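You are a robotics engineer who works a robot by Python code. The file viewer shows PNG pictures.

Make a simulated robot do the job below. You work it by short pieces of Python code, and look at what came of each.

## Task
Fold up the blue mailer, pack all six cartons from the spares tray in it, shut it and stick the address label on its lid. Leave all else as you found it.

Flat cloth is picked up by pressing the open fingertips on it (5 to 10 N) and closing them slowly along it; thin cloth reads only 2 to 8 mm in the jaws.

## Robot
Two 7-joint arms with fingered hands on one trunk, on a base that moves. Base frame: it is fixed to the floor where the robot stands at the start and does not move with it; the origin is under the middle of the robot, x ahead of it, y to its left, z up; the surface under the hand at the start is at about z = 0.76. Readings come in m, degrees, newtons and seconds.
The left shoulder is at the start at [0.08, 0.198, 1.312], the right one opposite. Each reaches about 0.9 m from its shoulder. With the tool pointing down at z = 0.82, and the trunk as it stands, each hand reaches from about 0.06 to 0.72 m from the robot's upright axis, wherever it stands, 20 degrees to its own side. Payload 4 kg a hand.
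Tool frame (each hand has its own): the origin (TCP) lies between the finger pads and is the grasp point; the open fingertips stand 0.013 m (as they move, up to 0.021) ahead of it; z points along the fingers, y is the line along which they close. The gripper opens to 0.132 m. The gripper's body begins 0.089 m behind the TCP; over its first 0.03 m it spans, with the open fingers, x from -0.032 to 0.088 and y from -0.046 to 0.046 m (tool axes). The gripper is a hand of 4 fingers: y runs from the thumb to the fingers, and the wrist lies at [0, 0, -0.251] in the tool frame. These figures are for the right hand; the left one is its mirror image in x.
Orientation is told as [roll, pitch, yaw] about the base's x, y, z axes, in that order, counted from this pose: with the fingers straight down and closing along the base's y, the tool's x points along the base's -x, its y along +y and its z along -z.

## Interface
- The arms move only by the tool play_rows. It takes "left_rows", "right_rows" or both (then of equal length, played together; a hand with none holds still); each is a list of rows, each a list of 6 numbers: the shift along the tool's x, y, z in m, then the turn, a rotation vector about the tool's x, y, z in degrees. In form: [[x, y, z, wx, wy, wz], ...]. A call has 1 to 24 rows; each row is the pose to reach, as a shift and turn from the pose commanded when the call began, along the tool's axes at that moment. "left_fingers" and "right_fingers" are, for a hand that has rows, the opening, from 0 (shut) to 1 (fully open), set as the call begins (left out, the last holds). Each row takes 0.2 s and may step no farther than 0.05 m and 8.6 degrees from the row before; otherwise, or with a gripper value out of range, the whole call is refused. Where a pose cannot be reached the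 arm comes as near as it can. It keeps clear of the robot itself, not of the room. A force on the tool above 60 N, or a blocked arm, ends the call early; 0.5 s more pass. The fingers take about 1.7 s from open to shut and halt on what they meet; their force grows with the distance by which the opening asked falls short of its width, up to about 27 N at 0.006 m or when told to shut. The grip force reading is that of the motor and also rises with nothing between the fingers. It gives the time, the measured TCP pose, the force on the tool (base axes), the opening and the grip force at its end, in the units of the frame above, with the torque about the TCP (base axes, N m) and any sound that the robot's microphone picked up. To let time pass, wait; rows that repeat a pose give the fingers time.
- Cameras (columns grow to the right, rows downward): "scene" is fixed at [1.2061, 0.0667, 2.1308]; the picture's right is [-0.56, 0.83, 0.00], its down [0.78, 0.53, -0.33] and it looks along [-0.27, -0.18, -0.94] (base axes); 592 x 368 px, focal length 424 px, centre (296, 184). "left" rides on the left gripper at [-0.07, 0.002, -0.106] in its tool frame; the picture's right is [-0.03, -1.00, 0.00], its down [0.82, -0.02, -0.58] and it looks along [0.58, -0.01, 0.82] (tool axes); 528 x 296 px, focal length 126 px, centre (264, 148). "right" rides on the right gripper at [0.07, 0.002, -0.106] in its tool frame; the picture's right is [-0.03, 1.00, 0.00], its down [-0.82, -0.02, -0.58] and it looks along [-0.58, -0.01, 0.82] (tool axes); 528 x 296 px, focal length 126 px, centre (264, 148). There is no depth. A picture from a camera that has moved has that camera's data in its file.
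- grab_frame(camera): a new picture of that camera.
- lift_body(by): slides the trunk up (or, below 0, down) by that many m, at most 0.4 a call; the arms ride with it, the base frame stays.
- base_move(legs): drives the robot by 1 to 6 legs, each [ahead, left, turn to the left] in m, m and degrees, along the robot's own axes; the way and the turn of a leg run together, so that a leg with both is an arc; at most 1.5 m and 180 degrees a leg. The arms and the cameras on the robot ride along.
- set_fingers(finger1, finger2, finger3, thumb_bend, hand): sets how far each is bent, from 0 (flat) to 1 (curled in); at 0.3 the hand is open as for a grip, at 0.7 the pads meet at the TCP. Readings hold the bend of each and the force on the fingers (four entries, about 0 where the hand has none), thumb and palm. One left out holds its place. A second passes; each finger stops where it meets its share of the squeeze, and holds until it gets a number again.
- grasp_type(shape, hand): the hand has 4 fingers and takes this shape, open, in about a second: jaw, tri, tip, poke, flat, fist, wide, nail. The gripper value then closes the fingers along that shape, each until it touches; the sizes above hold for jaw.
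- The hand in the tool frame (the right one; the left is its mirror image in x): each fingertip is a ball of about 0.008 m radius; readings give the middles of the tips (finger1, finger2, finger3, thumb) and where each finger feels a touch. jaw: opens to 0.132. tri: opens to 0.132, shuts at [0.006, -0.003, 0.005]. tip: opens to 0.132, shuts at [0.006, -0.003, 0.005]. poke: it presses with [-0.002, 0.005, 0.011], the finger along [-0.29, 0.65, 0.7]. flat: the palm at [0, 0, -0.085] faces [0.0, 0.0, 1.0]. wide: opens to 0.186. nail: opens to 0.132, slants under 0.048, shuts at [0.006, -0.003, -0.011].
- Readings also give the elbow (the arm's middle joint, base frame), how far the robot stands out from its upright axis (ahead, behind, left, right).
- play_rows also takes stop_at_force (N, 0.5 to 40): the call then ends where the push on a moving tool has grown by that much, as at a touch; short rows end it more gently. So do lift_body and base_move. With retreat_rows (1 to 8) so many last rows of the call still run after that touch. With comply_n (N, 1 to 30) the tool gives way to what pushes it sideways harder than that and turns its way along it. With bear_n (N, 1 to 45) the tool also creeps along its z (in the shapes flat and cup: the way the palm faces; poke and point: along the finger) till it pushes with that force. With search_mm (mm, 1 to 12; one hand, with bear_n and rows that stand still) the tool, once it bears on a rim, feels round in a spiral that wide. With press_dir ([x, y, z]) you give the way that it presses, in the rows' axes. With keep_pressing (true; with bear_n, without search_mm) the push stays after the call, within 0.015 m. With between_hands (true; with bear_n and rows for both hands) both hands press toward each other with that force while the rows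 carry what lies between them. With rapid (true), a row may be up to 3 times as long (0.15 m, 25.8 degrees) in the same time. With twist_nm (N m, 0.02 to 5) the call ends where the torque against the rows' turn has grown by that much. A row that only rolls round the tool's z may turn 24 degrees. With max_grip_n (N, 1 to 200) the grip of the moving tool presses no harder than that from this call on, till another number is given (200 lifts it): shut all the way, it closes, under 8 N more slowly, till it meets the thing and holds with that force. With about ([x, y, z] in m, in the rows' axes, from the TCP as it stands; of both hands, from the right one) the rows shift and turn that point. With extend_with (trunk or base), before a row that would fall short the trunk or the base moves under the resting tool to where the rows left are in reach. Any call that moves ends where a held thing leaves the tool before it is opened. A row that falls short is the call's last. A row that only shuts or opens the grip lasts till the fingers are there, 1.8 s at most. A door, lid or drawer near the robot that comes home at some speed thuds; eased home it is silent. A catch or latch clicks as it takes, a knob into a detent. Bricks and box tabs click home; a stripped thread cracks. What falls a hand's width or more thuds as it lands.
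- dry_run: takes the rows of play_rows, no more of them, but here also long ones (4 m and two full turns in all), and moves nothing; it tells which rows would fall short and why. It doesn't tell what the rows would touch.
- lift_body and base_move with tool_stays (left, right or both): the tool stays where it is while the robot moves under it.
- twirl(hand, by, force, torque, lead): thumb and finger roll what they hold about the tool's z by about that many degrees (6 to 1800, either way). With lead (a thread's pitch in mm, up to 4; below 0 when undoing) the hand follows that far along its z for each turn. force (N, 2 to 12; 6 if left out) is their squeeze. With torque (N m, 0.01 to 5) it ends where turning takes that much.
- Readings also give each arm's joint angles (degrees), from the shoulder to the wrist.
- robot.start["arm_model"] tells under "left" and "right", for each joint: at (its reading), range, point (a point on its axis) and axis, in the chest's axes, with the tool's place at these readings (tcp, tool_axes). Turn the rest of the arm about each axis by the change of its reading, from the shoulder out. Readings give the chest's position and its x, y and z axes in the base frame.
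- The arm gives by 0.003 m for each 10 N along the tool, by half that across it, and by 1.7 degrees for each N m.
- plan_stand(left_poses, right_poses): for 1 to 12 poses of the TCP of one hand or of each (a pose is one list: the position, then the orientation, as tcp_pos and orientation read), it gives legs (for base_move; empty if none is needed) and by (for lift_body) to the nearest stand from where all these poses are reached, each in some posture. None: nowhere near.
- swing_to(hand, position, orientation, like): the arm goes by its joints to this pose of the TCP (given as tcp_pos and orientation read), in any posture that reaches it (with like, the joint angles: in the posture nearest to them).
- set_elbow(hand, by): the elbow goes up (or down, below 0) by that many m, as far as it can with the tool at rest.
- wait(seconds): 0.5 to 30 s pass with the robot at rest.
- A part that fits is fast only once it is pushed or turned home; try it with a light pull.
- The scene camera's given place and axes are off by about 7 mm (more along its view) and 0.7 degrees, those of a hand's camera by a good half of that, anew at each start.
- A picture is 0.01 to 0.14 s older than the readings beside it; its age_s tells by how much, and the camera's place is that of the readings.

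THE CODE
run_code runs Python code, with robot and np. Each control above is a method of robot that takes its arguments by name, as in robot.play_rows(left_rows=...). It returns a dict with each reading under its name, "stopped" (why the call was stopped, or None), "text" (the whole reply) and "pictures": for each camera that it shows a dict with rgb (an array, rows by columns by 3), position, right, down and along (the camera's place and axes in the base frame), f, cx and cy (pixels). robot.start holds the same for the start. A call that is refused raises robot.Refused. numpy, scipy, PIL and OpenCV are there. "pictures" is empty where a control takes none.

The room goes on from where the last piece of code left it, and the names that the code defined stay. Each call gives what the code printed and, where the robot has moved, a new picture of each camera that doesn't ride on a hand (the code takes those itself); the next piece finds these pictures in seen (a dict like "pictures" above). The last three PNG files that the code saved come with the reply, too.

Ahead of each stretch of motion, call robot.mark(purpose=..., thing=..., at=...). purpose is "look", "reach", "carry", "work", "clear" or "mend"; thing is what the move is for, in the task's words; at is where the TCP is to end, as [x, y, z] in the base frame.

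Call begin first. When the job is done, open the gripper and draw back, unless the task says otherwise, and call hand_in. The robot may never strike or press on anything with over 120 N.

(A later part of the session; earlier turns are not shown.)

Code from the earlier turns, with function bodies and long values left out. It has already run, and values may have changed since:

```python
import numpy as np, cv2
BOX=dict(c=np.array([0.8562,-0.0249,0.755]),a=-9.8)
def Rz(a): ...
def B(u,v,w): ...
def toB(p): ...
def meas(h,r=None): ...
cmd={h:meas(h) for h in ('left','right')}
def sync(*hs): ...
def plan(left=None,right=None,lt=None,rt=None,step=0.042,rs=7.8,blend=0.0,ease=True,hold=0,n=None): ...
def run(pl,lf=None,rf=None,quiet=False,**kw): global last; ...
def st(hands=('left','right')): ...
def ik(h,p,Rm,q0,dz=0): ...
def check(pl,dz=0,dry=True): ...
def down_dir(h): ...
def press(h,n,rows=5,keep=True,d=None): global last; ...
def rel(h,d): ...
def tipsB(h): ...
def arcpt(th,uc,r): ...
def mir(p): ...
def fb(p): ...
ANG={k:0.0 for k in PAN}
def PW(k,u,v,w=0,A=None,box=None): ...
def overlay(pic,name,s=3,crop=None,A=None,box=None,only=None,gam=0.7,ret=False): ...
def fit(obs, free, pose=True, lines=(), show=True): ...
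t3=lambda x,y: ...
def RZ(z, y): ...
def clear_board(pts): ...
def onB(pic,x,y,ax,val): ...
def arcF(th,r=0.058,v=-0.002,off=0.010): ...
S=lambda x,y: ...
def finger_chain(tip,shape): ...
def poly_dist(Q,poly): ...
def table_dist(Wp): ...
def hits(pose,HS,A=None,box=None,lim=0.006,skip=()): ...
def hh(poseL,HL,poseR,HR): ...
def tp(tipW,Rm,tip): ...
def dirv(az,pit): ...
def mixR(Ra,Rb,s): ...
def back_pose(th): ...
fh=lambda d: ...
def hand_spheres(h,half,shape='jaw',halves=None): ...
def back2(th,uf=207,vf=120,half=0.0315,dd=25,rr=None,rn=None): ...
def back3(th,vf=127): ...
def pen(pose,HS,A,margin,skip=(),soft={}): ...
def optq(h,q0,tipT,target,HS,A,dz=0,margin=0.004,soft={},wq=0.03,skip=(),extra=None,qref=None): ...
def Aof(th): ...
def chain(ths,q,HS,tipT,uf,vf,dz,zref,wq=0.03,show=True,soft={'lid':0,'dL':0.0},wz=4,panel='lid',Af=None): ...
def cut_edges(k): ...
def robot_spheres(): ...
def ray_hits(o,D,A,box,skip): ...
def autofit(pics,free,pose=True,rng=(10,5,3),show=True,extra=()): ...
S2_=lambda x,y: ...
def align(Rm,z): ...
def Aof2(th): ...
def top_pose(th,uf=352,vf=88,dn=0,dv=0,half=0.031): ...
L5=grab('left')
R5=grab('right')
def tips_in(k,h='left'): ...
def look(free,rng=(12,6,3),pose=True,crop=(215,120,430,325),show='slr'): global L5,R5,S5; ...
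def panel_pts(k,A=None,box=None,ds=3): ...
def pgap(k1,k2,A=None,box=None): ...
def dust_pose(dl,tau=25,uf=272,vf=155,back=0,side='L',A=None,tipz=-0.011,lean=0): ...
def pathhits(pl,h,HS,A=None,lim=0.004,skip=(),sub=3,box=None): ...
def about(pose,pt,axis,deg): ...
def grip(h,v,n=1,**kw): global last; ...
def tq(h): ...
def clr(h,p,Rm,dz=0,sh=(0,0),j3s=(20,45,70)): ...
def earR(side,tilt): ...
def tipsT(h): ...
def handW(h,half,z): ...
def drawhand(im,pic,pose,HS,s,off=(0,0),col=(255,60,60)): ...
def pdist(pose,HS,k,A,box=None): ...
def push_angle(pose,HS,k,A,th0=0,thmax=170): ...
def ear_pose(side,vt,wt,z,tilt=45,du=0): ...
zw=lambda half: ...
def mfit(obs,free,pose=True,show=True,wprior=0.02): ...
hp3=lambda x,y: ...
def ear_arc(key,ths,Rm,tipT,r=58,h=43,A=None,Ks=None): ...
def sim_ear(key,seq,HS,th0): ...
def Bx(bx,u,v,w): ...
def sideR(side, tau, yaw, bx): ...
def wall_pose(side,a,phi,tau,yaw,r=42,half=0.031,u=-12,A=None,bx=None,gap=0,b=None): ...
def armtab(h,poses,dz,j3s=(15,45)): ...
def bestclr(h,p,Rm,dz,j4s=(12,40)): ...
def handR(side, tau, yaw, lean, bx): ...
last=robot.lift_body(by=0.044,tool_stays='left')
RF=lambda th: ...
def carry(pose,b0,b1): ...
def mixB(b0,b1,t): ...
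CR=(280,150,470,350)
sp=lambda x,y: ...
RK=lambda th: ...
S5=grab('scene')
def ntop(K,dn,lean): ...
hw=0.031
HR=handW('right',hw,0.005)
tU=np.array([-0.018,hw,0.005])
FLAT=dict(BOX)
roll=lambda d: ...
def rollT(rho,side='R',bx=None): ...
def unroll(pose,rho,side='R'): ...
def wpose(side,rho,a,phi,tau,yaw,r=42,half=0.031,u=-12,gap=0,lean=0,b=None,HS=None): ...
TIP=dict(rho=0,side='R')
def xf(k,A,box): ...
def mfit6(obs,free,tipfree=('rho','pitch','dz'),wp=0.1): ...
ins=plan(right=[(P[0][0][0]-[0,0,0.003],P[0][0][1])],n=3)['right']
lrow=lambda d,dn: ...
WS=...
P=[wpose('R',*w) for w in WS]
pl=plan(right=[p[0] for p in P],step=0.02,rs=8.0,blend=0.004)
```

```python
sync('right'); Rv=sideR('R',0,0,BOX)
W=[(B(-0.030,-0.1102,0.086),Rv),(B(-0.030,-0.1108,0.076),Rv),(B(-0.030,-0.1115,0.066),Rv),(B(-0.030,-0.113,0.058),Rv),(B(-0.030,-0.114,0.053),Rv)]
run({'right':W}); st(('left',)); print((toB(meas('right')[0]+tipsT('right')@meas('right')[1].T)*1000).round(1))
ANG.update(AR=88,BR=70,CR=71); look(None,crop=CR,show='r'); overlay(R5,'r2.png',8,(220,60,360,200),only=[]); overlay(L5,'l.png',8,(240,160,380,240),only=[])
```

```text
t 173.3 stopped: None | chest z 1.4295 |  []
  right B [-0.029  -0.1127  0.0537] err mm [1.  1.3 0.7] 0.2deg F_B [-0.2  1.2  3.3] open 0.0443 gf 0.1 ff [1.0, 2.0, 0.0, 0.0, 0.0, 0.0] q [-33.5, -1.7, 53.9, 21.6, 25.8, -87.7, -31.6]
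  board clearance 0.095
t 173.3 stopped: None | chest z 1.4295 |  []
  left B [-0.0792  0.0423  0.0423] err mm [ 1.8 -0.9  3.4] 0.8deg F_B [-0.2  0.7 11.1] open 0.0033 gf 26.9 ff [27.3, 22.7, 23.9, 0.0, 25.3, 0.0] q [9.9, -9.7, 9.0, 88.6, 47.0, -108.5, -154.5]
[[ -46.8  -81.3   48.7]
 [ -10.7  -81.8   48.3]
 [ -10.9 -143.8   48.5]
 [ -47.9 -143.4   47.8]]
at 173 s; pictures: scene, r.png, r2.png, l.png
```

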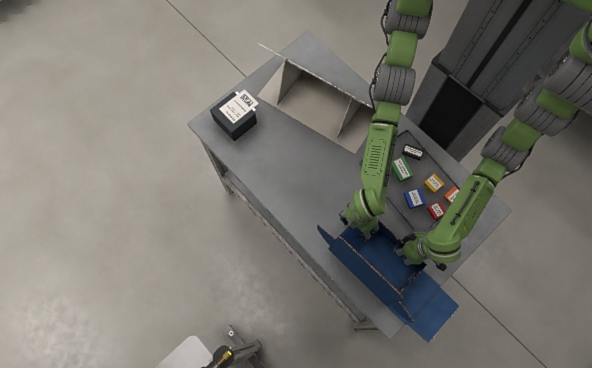

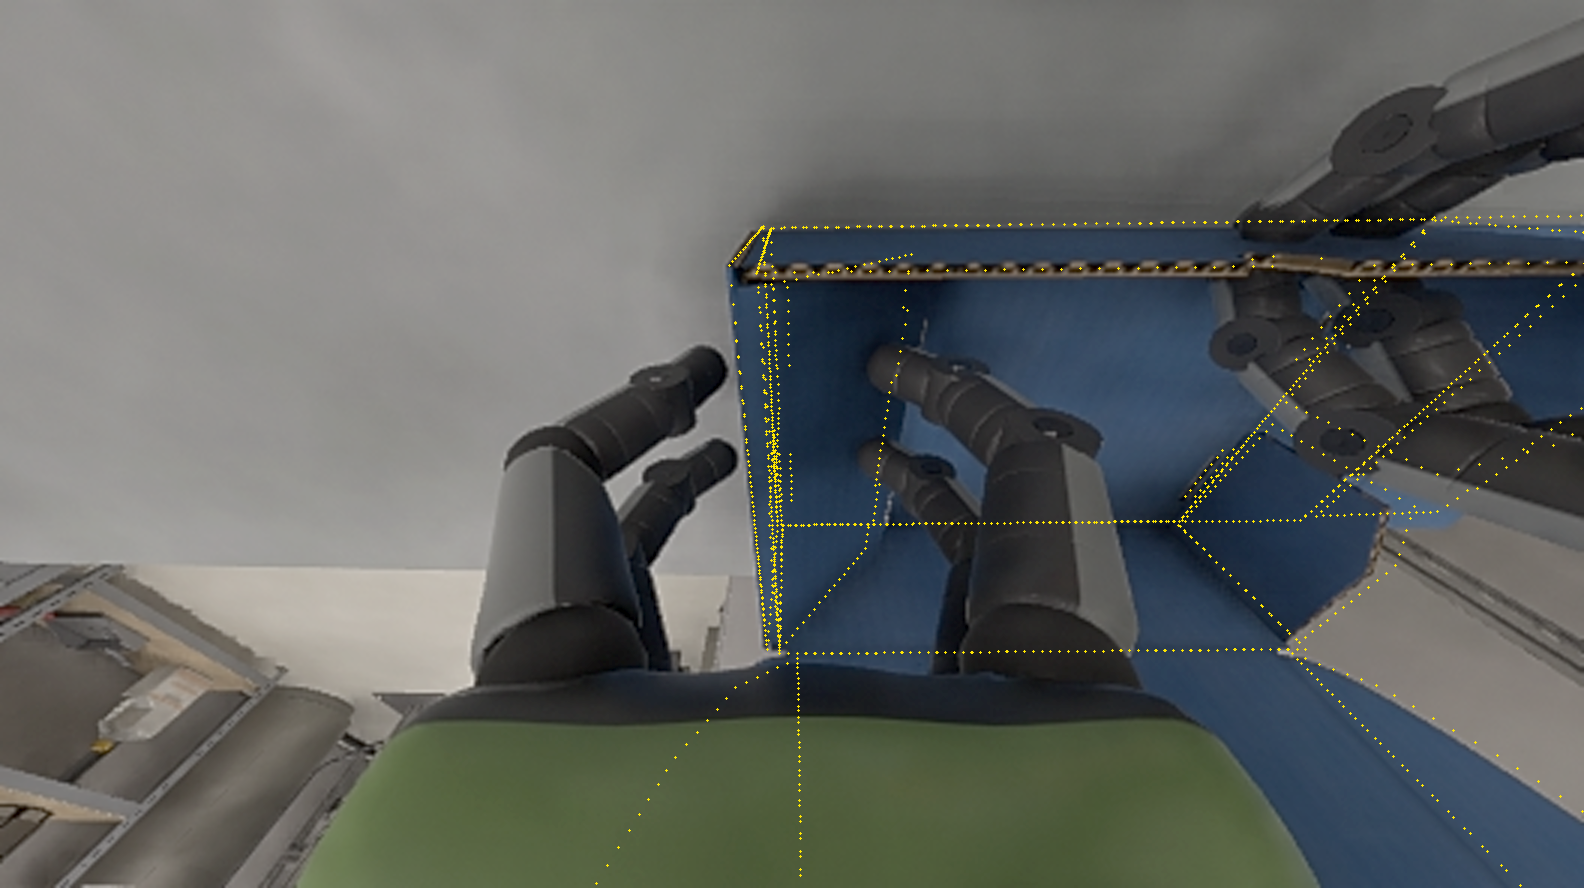

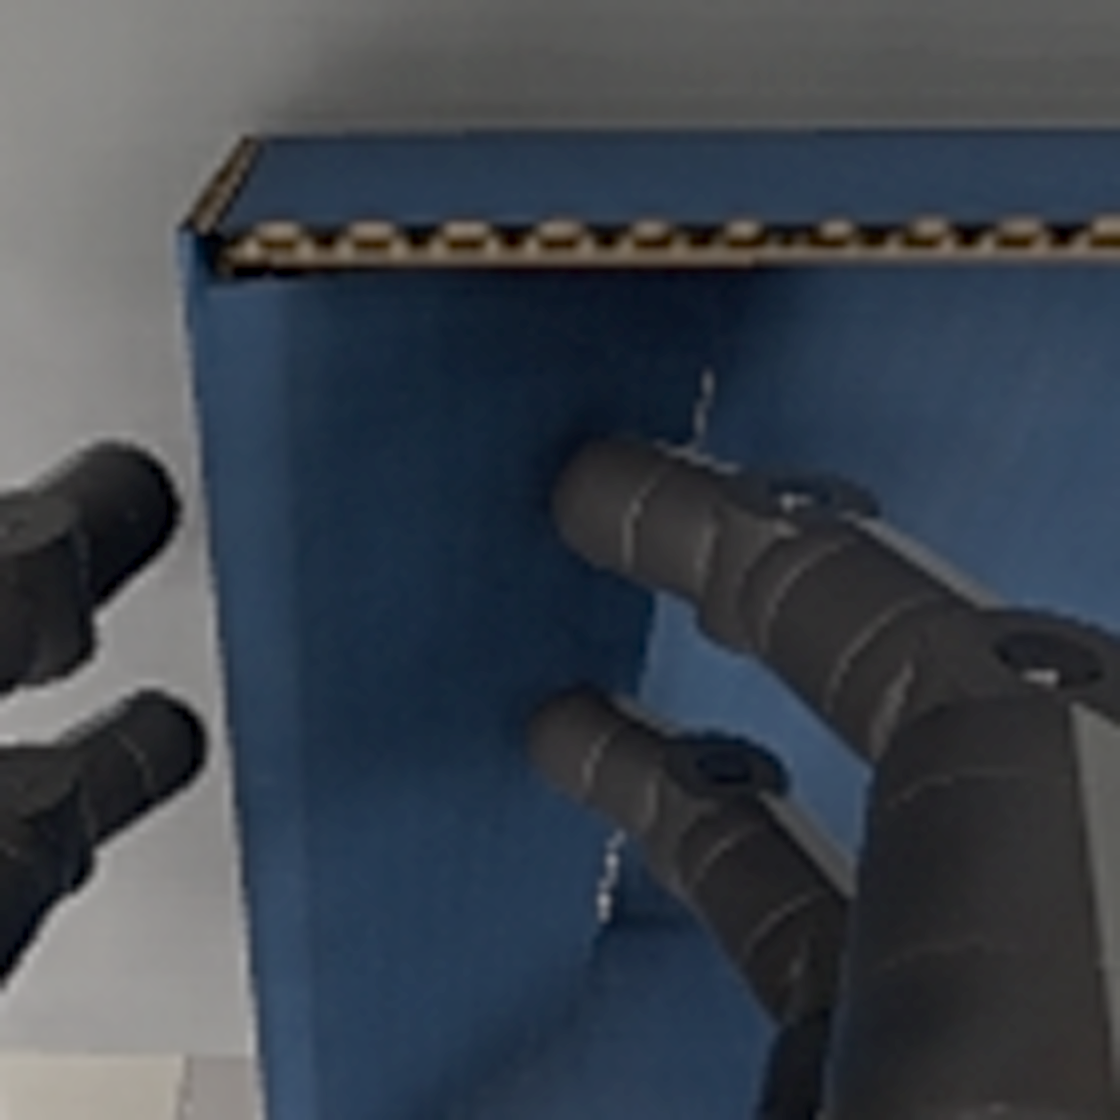

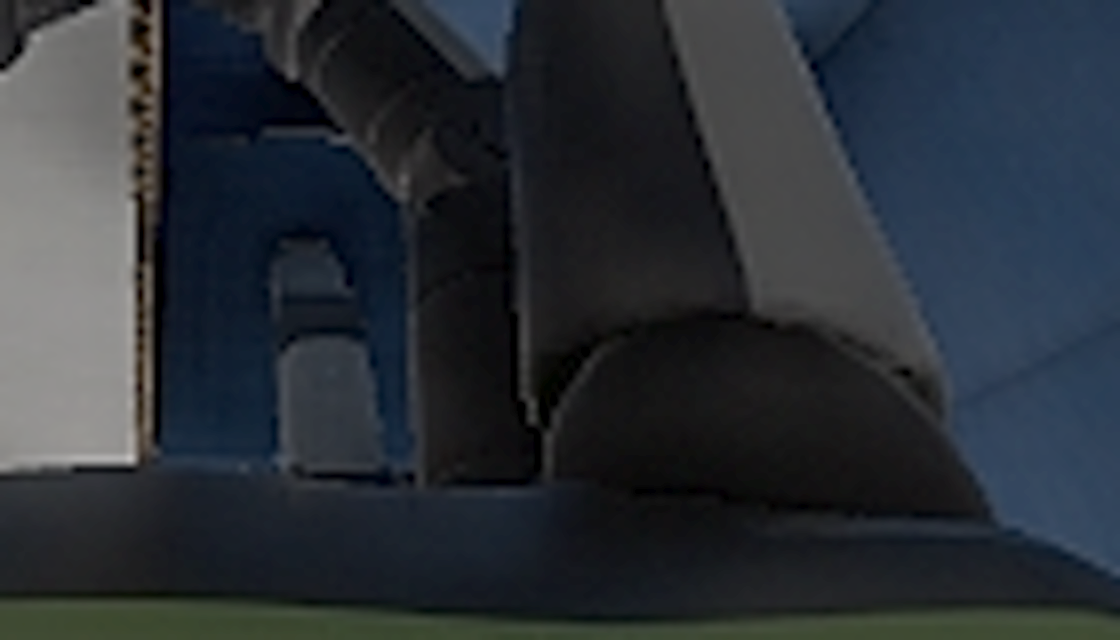

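```python
sync('right')
W=[(B(-0.029,-0.1145,0.0505),Rv),(B(-0.029,-0.118,0.046),Rv),(B(-0.029,-0.1215,0.0425),Rv),(B(-0.029,-0.1235,0.041),Rv)]
run({'right':W+[W[-1]]*3},rf=0.0); st(('left',)); print(last['text'][-300:]); print((toB(meas('right')[0]+tipsT('right')@meas('right')[1].T)*1000).round(1))
ANG.update(AR=90,BR=90,CR=90); look(None,crop=CR,show='r'); overlay(R5,'r2.png',8,(220,60,360,200),only=[]); overlay(L5,'l.png',8,(240,160,380,240),only=[],gam=0.5)
```

```text
t 175.2 stopped: None | chest z 1.4295 |  []
  right B [-0.0303 -0.1257  0.0398] err mm [-1.3 -2.2 -1.2] 0.1deg F_B [ 1.8 -3.9 -0.2] open 0.017 gf 26.9 ff [1.7, 1.4, 3.6, 0.1, 3.8, 0.0] q [-32.2, -2.0, 52.0, 21.9, 24.8, -85.4, -33.4]
  board clearance 0.084
t 175.2 stopped: None | chest z 1.4295 |  []
  left B [-0.0791  0.0424  0.0423] err mm [ 1.9 -0.9  3.4] 0.8deg F_B [-1.8  1.2 12.9] open 0.0033 gf 27.0 ff [27.5, 22.8, 23.8, 0.1, 25.2, 0.0] q [9.9, -9.7, 9.0, 88.6, 47.0, -108.5, -154.5]
bout the tool's z of: [210.0, -140.0]
trunk travel left (down, up): [-0.837, 0.003]
robot x, y, heading: [0.3941, 0.0876, -11.5]
stands out: [0.501, 0.275, 0.317, 0.291]
chest position: [0.3957, 0.088, 1.4295]
chest axes: [[0.9796, -0.2008, -0.0003], [0.2008, 0.9796, -0.0002], [0.0004, 0.0001, 1.0]]
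[[ -48.2  -96.5   34.9]
 [ -11.9  -96.9   34.9]
 [ -12.6 -135.8   34.8]
 [ -49.  -135.    35.5]]
at 175 s; pictures: scene, r.png, r2.png, l.png
```

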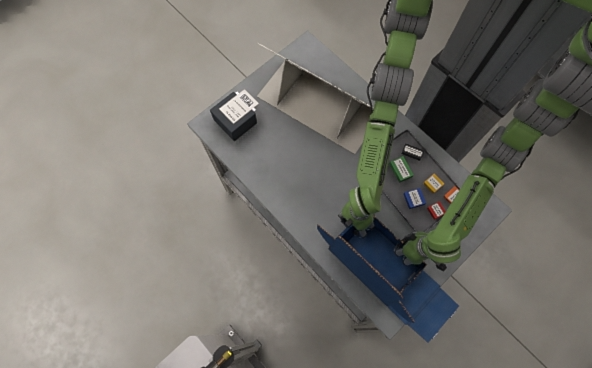

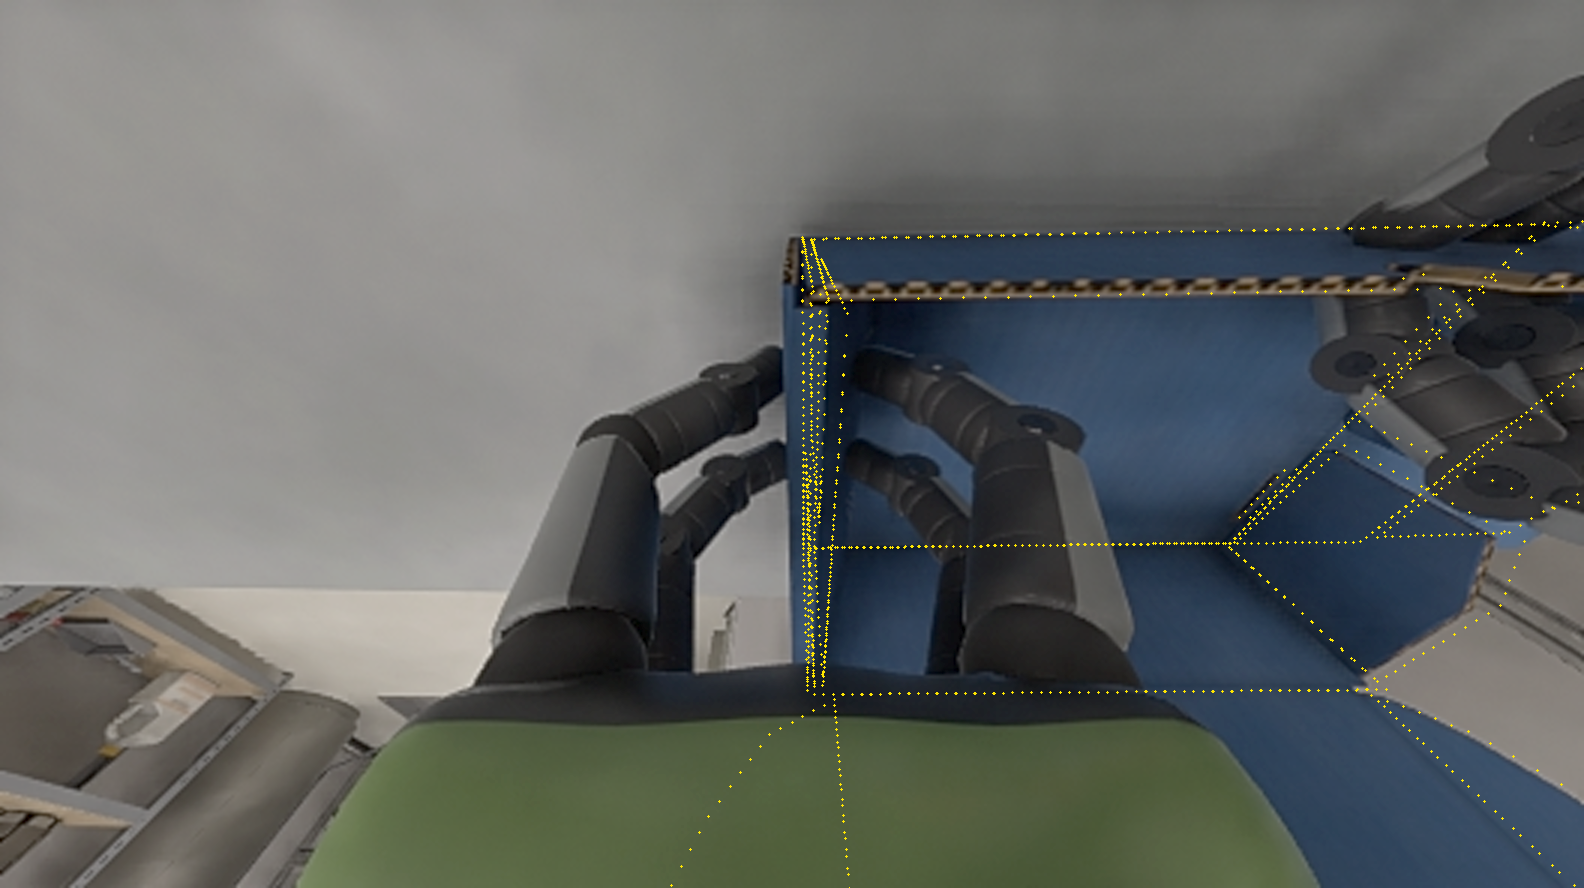

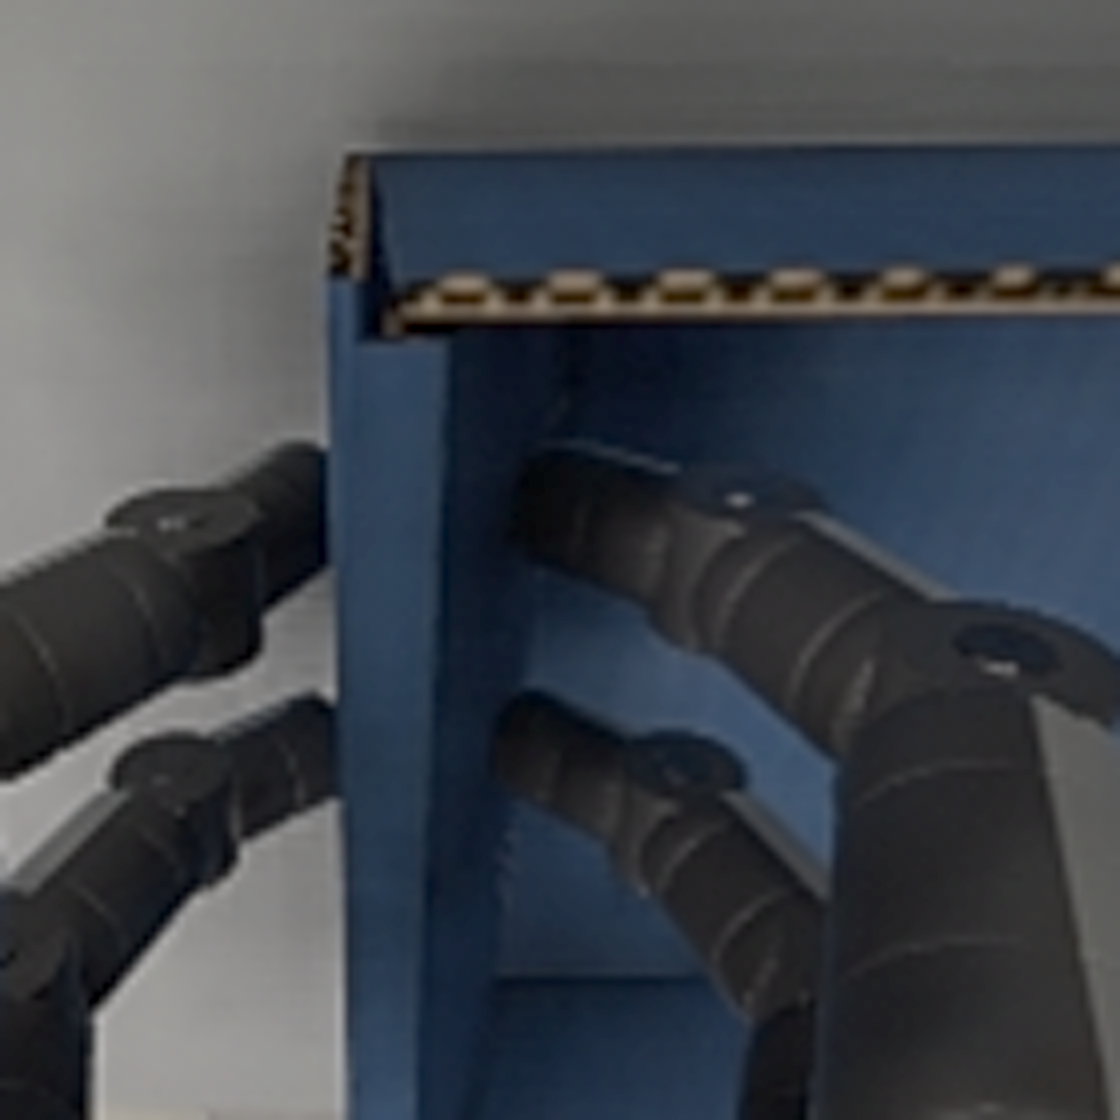

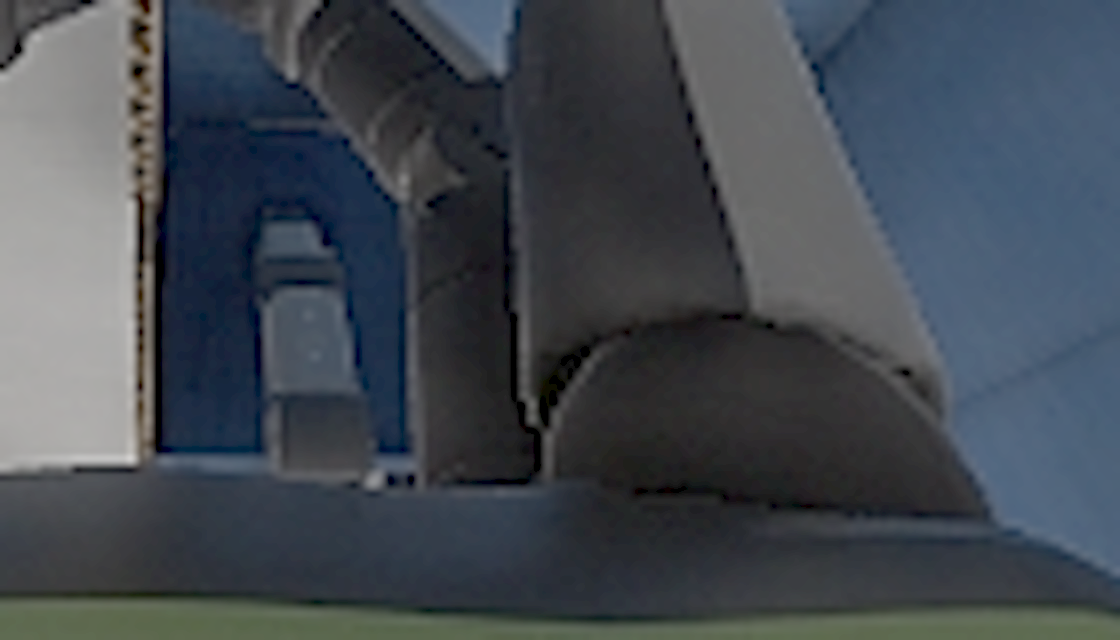

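```python
last=robot.wait(seconds=0.8); st(); print(last['right_bend'],[l for l in last['text'].split('\n') if 'sound' in l or 'click' in l]); print((toB(meas('right')[0]+tipsT('right')@meas('right')[1].T)*1000).round(1))
look(None,crop=CR,show=''); overlay(R5,'r2.png',8,(220,60,360,200),only=[],gam=0.5)
```

```text
t 176.6 stopped: None | chest z 1.4296 |  []
  left B [-0.0793  0.0444  0.0416] err mm [1.7 1.1 2.7] 0.6deg F_B [-0.9  5.4 10.8] open 0.0033 gf 27.0 ff [27.4, 23.2, 24.2, 0.0, 25.3, 0.0] q [10.1, -9.7, 9.1, 88.7, 47.0, -108.6, -154.7]
  right B [-0.03   -0.1297  0.0381] err mm [-1.  -6.2 -2.9] 0.4deg F_B [  2.9 -10.4  -0.1] open 0.0127 gf 26.5 ff [15.3, 15.4, 20.0, 0.0, 19.9, 0.0] q [-32.1, -2.1, 51.9, 21.9, 24.5, -85.4, -33.5]
  board clearance 0.083
[0.67, 0.67, 0.73, 0.71] []
[[ -47.6 -114.3   37. ]
 [ -12.5 -113.8   36.7]
 [ -12.3 -133.1   35.6]
 [ -48.5 -132.4   36.3]]
at 177 s; pictures: scene, r2.png
```

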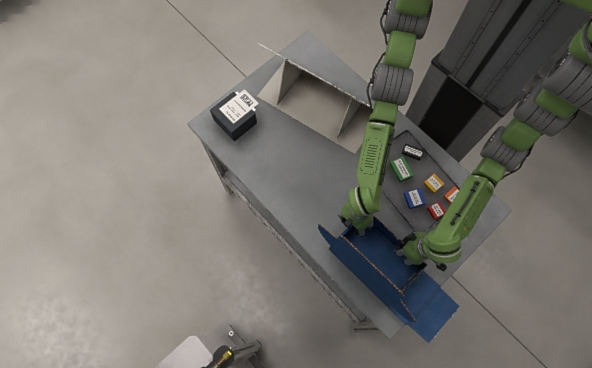

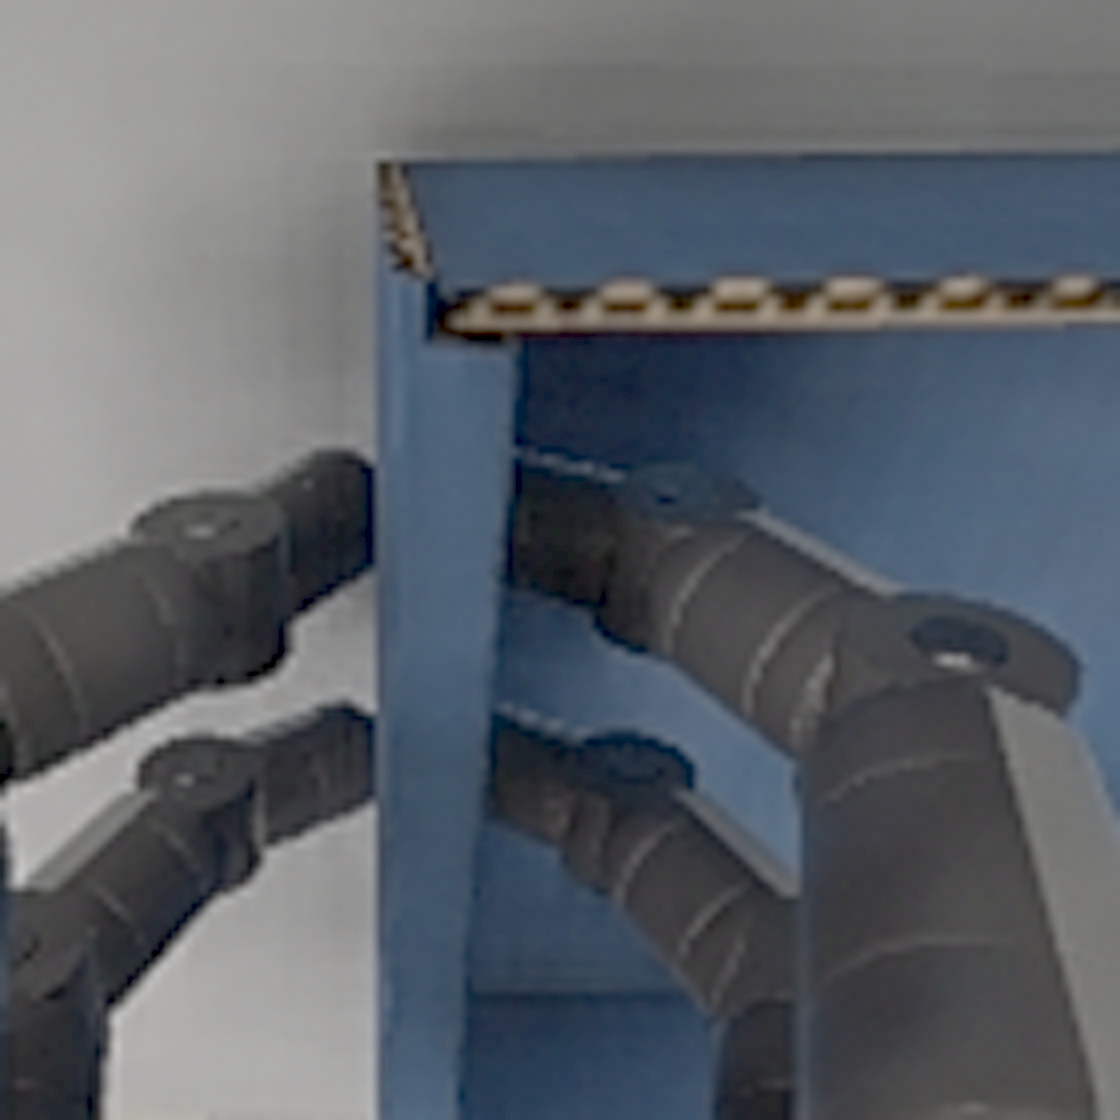

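```python
print(last['text']); print(last.keys())
overlay(L5,'l.png',10,(250,160,350,230),only=[],gam=0.45); overlay(S5,'s.png',12,(320,190,400,270),only=[],gam=0.6)
```

```text
time_s: 176.6
left_tcp_pos: [0.8157, 0.205, 0.8031]
left_orientation: [-0.6, 12.2, 79.3]
left_wrist_force: [0.2, 5.5, 10.8]
left_mean force: [-0.18, 6.36, 11.16]
left_ft_torque: [-0.01, 0.04, 0.03]
left_opening: 0.0033
left_grasp_force: 27.0
left_shape: wide
left_bend: [0.71, 0.71, 0.72, 0.71]
left_finger forces: [27.4, 23.2, 24.2, 0.0, 25.3, 0.0]
left_fingertips: [[-0.0178, 0.0068, 0.0028], [0.0183, 0.0082, 0.0033], [0.0184, -0.0043, 0.0029], [-0.0188, -0.005, 0.0024]]
left_touch: [[-0.0182, 0.0035, 0.0031], [0.0184, 0.0028, 0.0029], [0.0181, 0.0001, 0.0025], [-0.0179, -0.0002, 0.0041]]
left_joint angles: [10.1, -9.7, 9.1, 88.7, 47.0, -108.6, -154.7]
left_elbow: [0.5203, 0.2647, 1.0973]
right_tcp_pos: [0.8308, 0.0247, 0.7996]
right_orientation: [-0.3, 0.2, -11.2]
right_wrist_force: [0.9, -10.8, -0.1]
right_mean force: [0.49, -9.54, 0.09]
right_ft_torque: [-0.06, -0.01, -0.03]
right_opening: 0.0127
right_grasp_force: 26.5
right_shape: jaw
right_bend: [0.67, 0.67, 0.73, 0.71]
right_finger forces: [15.3, 15.4, 20.0, 0.0, 19.9, 0.0]
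right_fingertips: [[0.0176, 0.0154, 0.0011], [-0.0175, 0.016, 0.0013], [-0.0178, -0.0033, 0.0025], [0.0184, -0.0027, 0.0019]]
right_touch: [[0.0174, 0.011, 0.001], [-0.0184, 0.011, 0.0008], [-0.0179, 0.0007, 0.0019], [0.0186, 0.0024, 0.0019]]
right_joint angles: [-32.1, -2.1, 51.9, 21.9, 24.5, -85.4, -33.5]
right_elbow: [0.5672, -0.0689, 1.1803]
trunk travel left (down, up): [-0.837, 0.003]
robot x, y, heading: [0.3941, 0.0876, -11.5]
stands out: [0.501, 0.275, 0.318, 0.292]
chest position: [0.3964, 0.0877, 1.4296]
chest axes: [[0.9796, -0.2008, -0.0011], [0.2008, 0.9796, 0.0003], [0.001, -0.0005, 1.0]]
dict_keys(['stopped', 'text', 'time_s', 'left_tcp_pos', 'left_orientation', 'left_wrist_force', 'left_mean force', 'left_ft_torque', 'left_opening', 'left_grasp_force', 'left_shape', 'left_bend', 'left_finger forces', 'left_fingertips', 'left_touch', 'left_joint angles', 'left_elbow', 'right_tcp_pos', 'right_orientation', 'right_wrist_force', 'right_mean force', 'right_ft_torque', 'right_opening', 'right_grasp_force', 'right_shape', 'right_bend', 'right_finger forces', 'right_fingertips', 'right_touch', 'right_joint angles', 'right_elbow', 'trunk travel left (down, up)', 'robot x, y, heading', 'stands out', 'chest position', 'chest axes', 'pictures'])
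at 177 s; pictures: l.png, s.png
```

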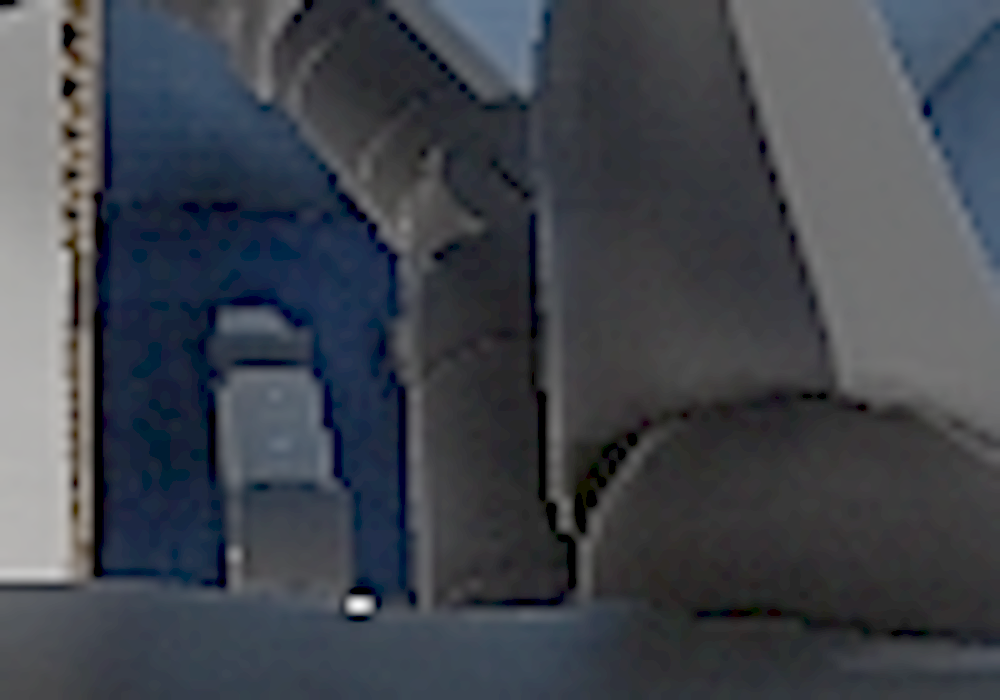

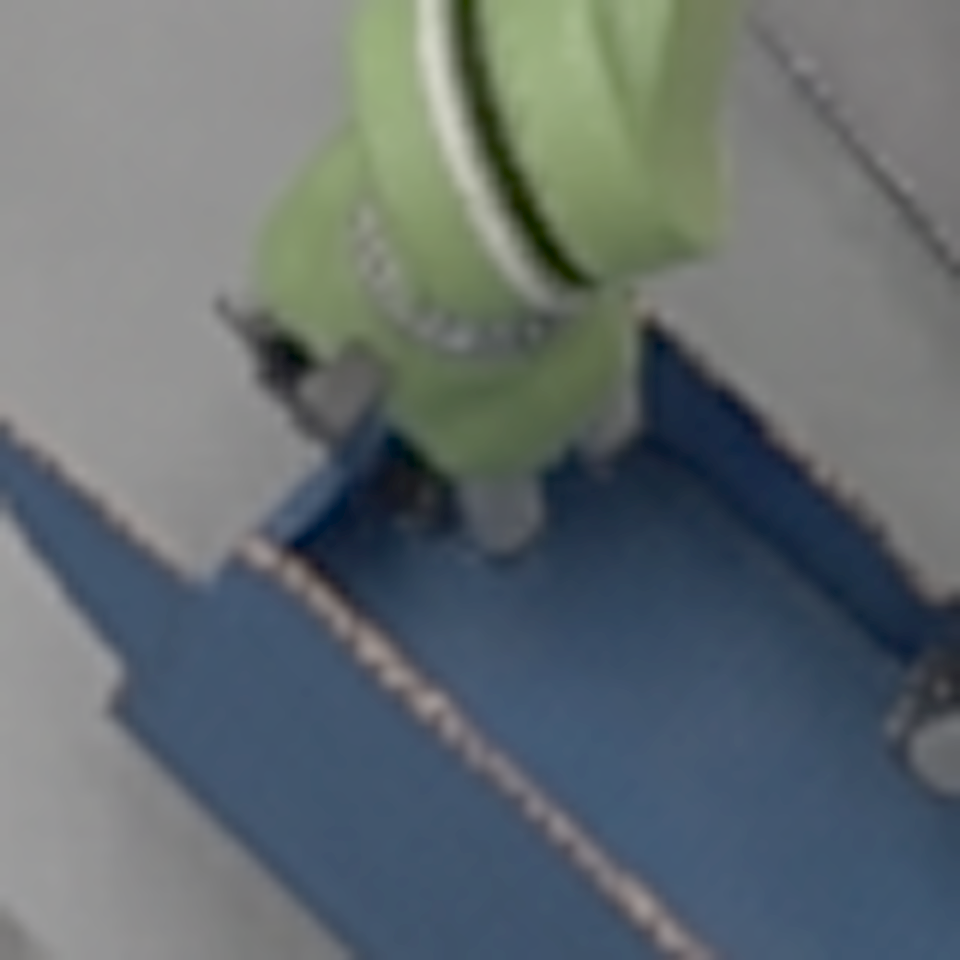

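```python
def sounds(): return [l for l in last['text'].split('\n') if any(w in l.lower() for w in ('sound','click','heard','thud','crack'))]
robot.mark(purpose='clear',thing='right side wall of the blue mailer',at=meas('right')[0].tolist())
grip('right',0.27,n=1); print(sounds()); st(('left',)); print((toB(meas('right')[0]+tipsT('right')@meas('right')[1].T)*1000).round(1))
look(None,crop=CR,show='r'); overlay(R5,'r2.png',8,(220,60,360,200),only=[],gam=0.5); overlay(L5,'l.png',10,(250,160,350,230),only=[],gam=0.45)
```

```text
t 178.8 stopped: None | chest z 1.4307 |  ['heard: click, click, click, click']
  right B [-0.0293 -0.1257  0.0397] err mm [-0.3 -2.2 -1.3] 0.3deg F_B [-0.1  0.1  0.1] open 0.0359 gf 0.0 ff [0.1, 0.0, 0.1, 0.1, 0.1, 0.1] q [-32.1, -1.9, 51.9, 21.9, 24.8, -85.4, -33.5]
  board clearance 0.086
['heard: click, click, click, click']
t 178.8 stopped: None | chest z 1.4307 |  ['heard: click, click, click, click']
  left B [-0.079   0.0444  0.0416] err mm [2.  1.2 2.7] 0.7deg F_B [-1.   3.3 11.2] open 0.0033 gf 26.8 ff [27.7, 22.9, 24.5, 0.1, 25.1, 0.1] q [10.0, -9.6, 9.1, 88.6, 47.0, -108.6, -154.5]
[[ -46.7  -99.8   33.9]
 [ -11.6  -99.1   34.4]
 [ -11.3 -151.6   35. ]
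 [ -48.2 -151.8   34.5]]
at 179 s; pictures: scene, r.png, r2.png, l.png
```

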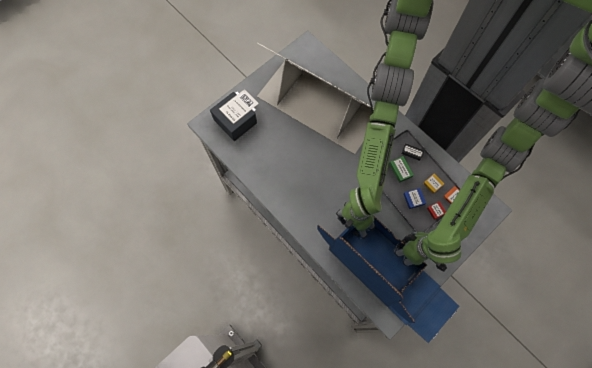

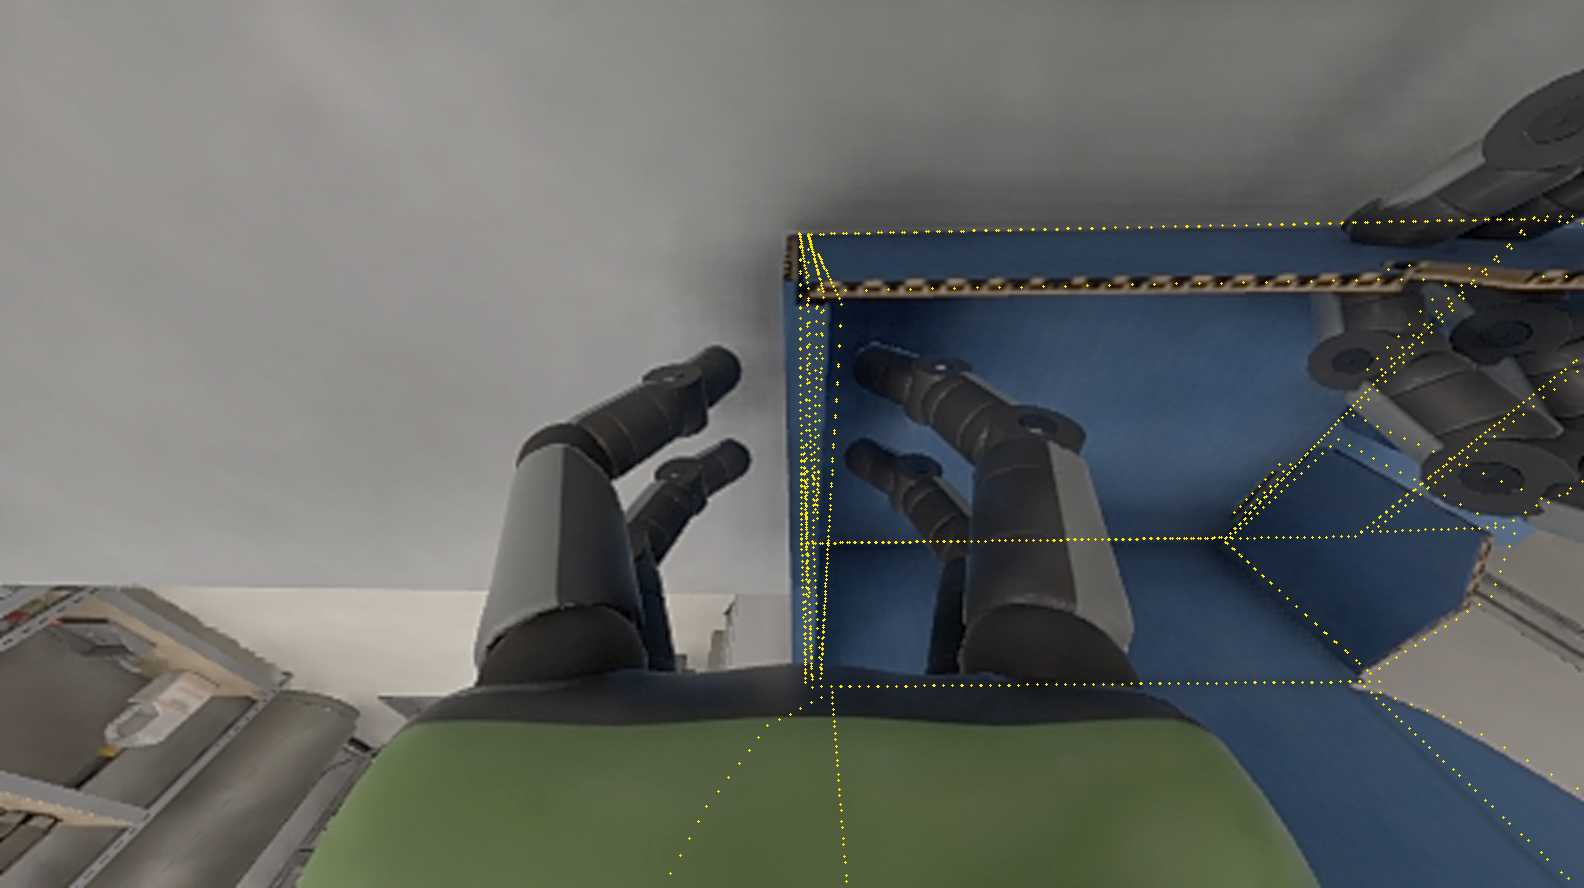

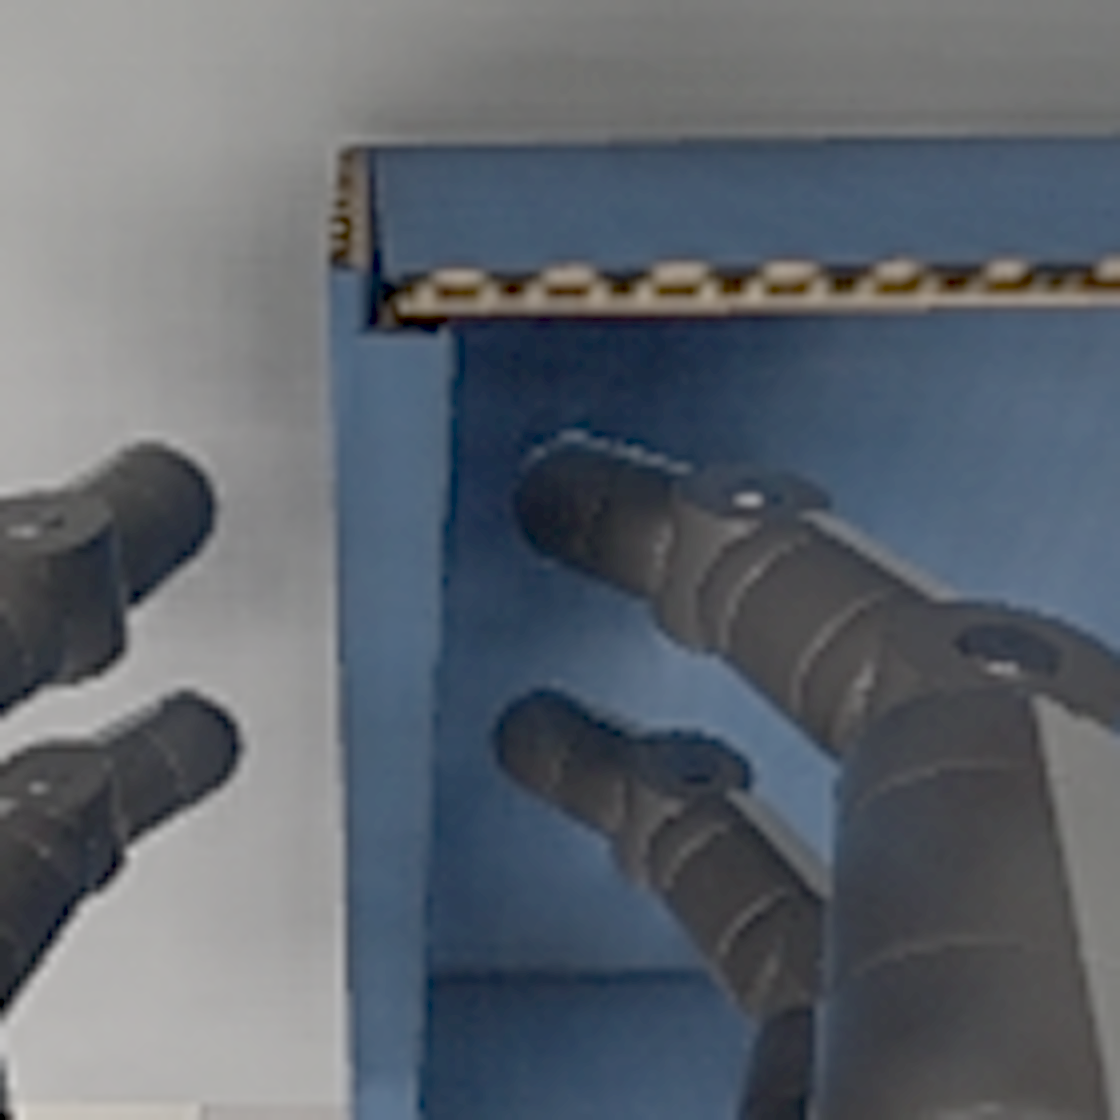

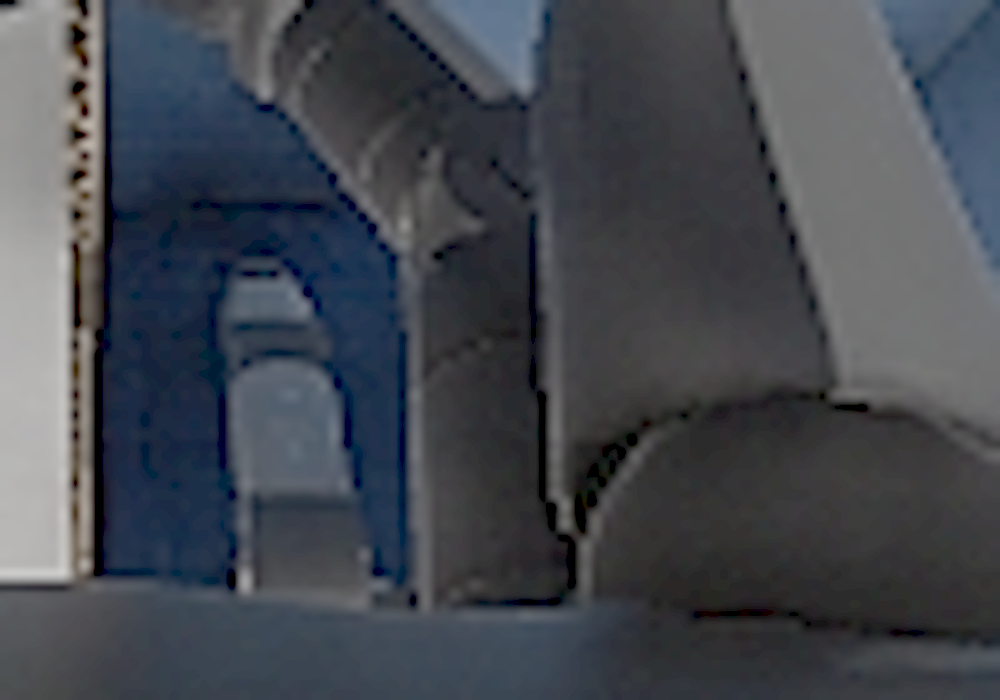

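```python
ANG.update(AR=88,BR=90,CR=92,eFR=90,eKR=90); B1=dict(BOX); HL=handW('left',hw,0.005); tUL=np.array([0.018,hw,0.005])
WL=[(20.5,-2,-1,56,74),(10,27,15,50,74),(0,58,21,39,72),(0,82,25,27,60),(0,90,52,12,30),(0,90,88,0,1),(0,90,135,0,0)]
def qs(h,ps,j4=40):
    r=bestclr(h,*ps,0,j4s=(j4,))[0] or bestclr(h,*ps,0,j4s=(12,))[0]; return r
for c,a in (((0.885,0.06),10),((0.88,0.08),12)):
    BOX.update(c=np.r_[c,0.7615],a=a); print(c,a)
    q=np.array(last['left_joint angles']); o=[]
    for ps in [tp(B(-0.012,0.292,0.102),handR('L',51,74,0,BOX),tUL)]+[wpose('L',*w)[0] for w in WL]:
        q,ep,er=ik('left',*ps,q); print('   L',q.round(0),round(ep,1),round(er,1))
    hr=(B(-0.0828,-0.045,0.046),sideR('R',12,90,BOX)); pv,Q=rollT(22,'L')
    print('   R',bestclr('right',*hr,0,j4s=(25,50)),bestclr('right',pv+Q@(hr[0]-pv),Q@hr[1],0,j4s=(25,50)))
    print('   hands',hh(wpose('L',0,90,88,0,1)[0],HL,hr,handW('right',0.007,0.003)),'corners',[B(u,v,0)[:2].round(3).tolist() for u,v in ((-.082,.126),(-.078,.281),(.082,-.126),(.078,.281))])
BOX.update(B1)
```

```text
(0.885, 0.06) 10
   L [  56.   15.    5.   54.   90. -132. -151.] 0.0 0.0
   L [  51.   12.    4.   55.   93. -127. -151.] 0.0 0.0
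   L [  47.    3.   11.   67.   92. -130. -141.] 0.0 0.0
   L [  38.   -4.   13.   78.   79. -121. -135.] 0.0 0.0
   L [  23.  -11.   19.   88.   67. -118. -109.] 0.0 0.0
   L [   7.  -14.   24.   89.   51. -118.  -64.] 0.0 0.0
   L [  -6.  -13.   26.   84.   40. -119.  -23.] 0.0 0.0
   L [  -6.  -11.   21.   81.   36. -110.  -27.] 0.0 0.0
   R [(62, [-22, -12, 59, 25, 38, -86, -158]), (33, [-22, -6, 37, 50, 42, -97, -152])] [(67, [-6, -5, 52, 25, 64, -100, -172]), (37, [-6, 1, 29, 50, 68, -109, -164])]
   hands (np.float64(68.6), np.str_('f1.p'), np.str_('cube')) corners [[0.782, 0.17], [0.759, 0.323], [0.988, -0.05], [0.913, 0.35]]
(0.88, 0.08) 12
   L [  60.   14.    6.   54.   91. -135. -150.] 0.0 0.0
   L [  55.   11.    5.   55.   94. -130. -151.] 0.0 0.0
   L [  51.    1.   12.   68.   93. -132. -140.] 0.0 0.0
   L [  42.   -5.   14.   78.   80. -123. -135.] 0.0 0.0
   L [  27.  -13.   20.   89.   68. -119. -110.] 0.0 0.0
   L [  10.  -17.   25.   91.   52. -118.  -65.] 0.0 0.0
   L [  -3.  -16.   27.   86.   40. -119.  -23.] 0.0 0.0
   L [  -3.  -14.   22.   82.   36. -110.  -28.] 0.0 0.0
   R [(63, [-24, -11, 59, 25, 38, -86, -158]), (34, [-24, -6, 36, 50, 42, -97, -152])] [(68, [-8, -5, 51, 25, 64, -100, -172]), (38, [-8, 1, 28, 50, 68, -109, -164])]
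   hands (np.float64(68.6), np.str_('f1.p'), np.str_('cube')) corners [[0.774, 0.186], [0.745, 0.339], [0.986, -0.026], [0.898, 0.371]]
at 179 s; pictures: none, as the robot has not moved
```

```python
B2=dict(c=np.array([0.88,0.06,0.7615]),a=8.0); BOX.update(B2); passL=tp(B(-0.012,0.294,0.100),handR('L',51,76,0,BOX),tUL); BOX.update(B1)
sync('left','right'); p0,R0=cmd['left']
WLp=[(p0+[0,0,0.062]-0.0*R0[:,2]+Rz(BOX['a'])@np.array([0,0.012,0]),R0),(B(-0.085,0.15,0.125),mixR(R0,passL[1],0.6)),passL]
hr=(B(-0.0828,-0.045,0.046),sideR('R',6,90,BOX))
WRp=[(B(-0.03,-0.125,0.098),Rv),(B(-0.055,-0.10,0.108),sideR('R',3,45,BOX)),(B(-0.0828,-0.052,0.10),sideR('R',6,86,BOX)),hr]
pr=plan(right=WRp,blend=0.012,rs=8.3); n=len(pr['right']); plL=plan(left=WLp,blend=0.015,n=10,hold=n-12)['left']
pl={'right':pr['right'],'left':[cmd['left']]*2+plL}; check(pl)
HRo=handW('right',0.026,0.005); print(pathhits(pl,'right',HRo,lim=0.006),pathhits({'left':plL},'left',HL,lim=0.006),[hh(a,HL,b,HRo)[0] for a,b in zip(pl['left'],pl['right'])])
```

```text
right 14 rows; ik err [0.002 0.    0.079] q end [ -42.   -5.   48.   33.   30.  -86. -115.]
left 14 rows; ik err [0.004 0.001 0.306] q end [  56.   18.    5.   50.   88. -131. -155.]
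every row is in reach
left fingertips at the last pose, as now bent (base frame): [[0.837, 0.376, 0.829], [0.848, 0.355, 0.856], [0.859, 0.358, 0.853], [0.848, 0.38, 0.825]]
right fingertips at the last pose, as now bent (base frame): [[0.767, 0.106, 0.801], [0.774, 0.141, 0.804], [0.825, 0.131, 0.805], [0.818, 0.095, 0.801]]
{} {} [np.float64(89.5), np.float64(80.6), np.float64(84.5), np.float64(88.0), np.float64(108.6), np.float64(125.4), np.float64(138.2), np.float64(149.2), np.float64(164.5), np.float64(183.6), np.float64(199.2), np.float64(204.0), np.float64(196.7), np.float64(189.0)]
at 179 s; pictures: scene
```

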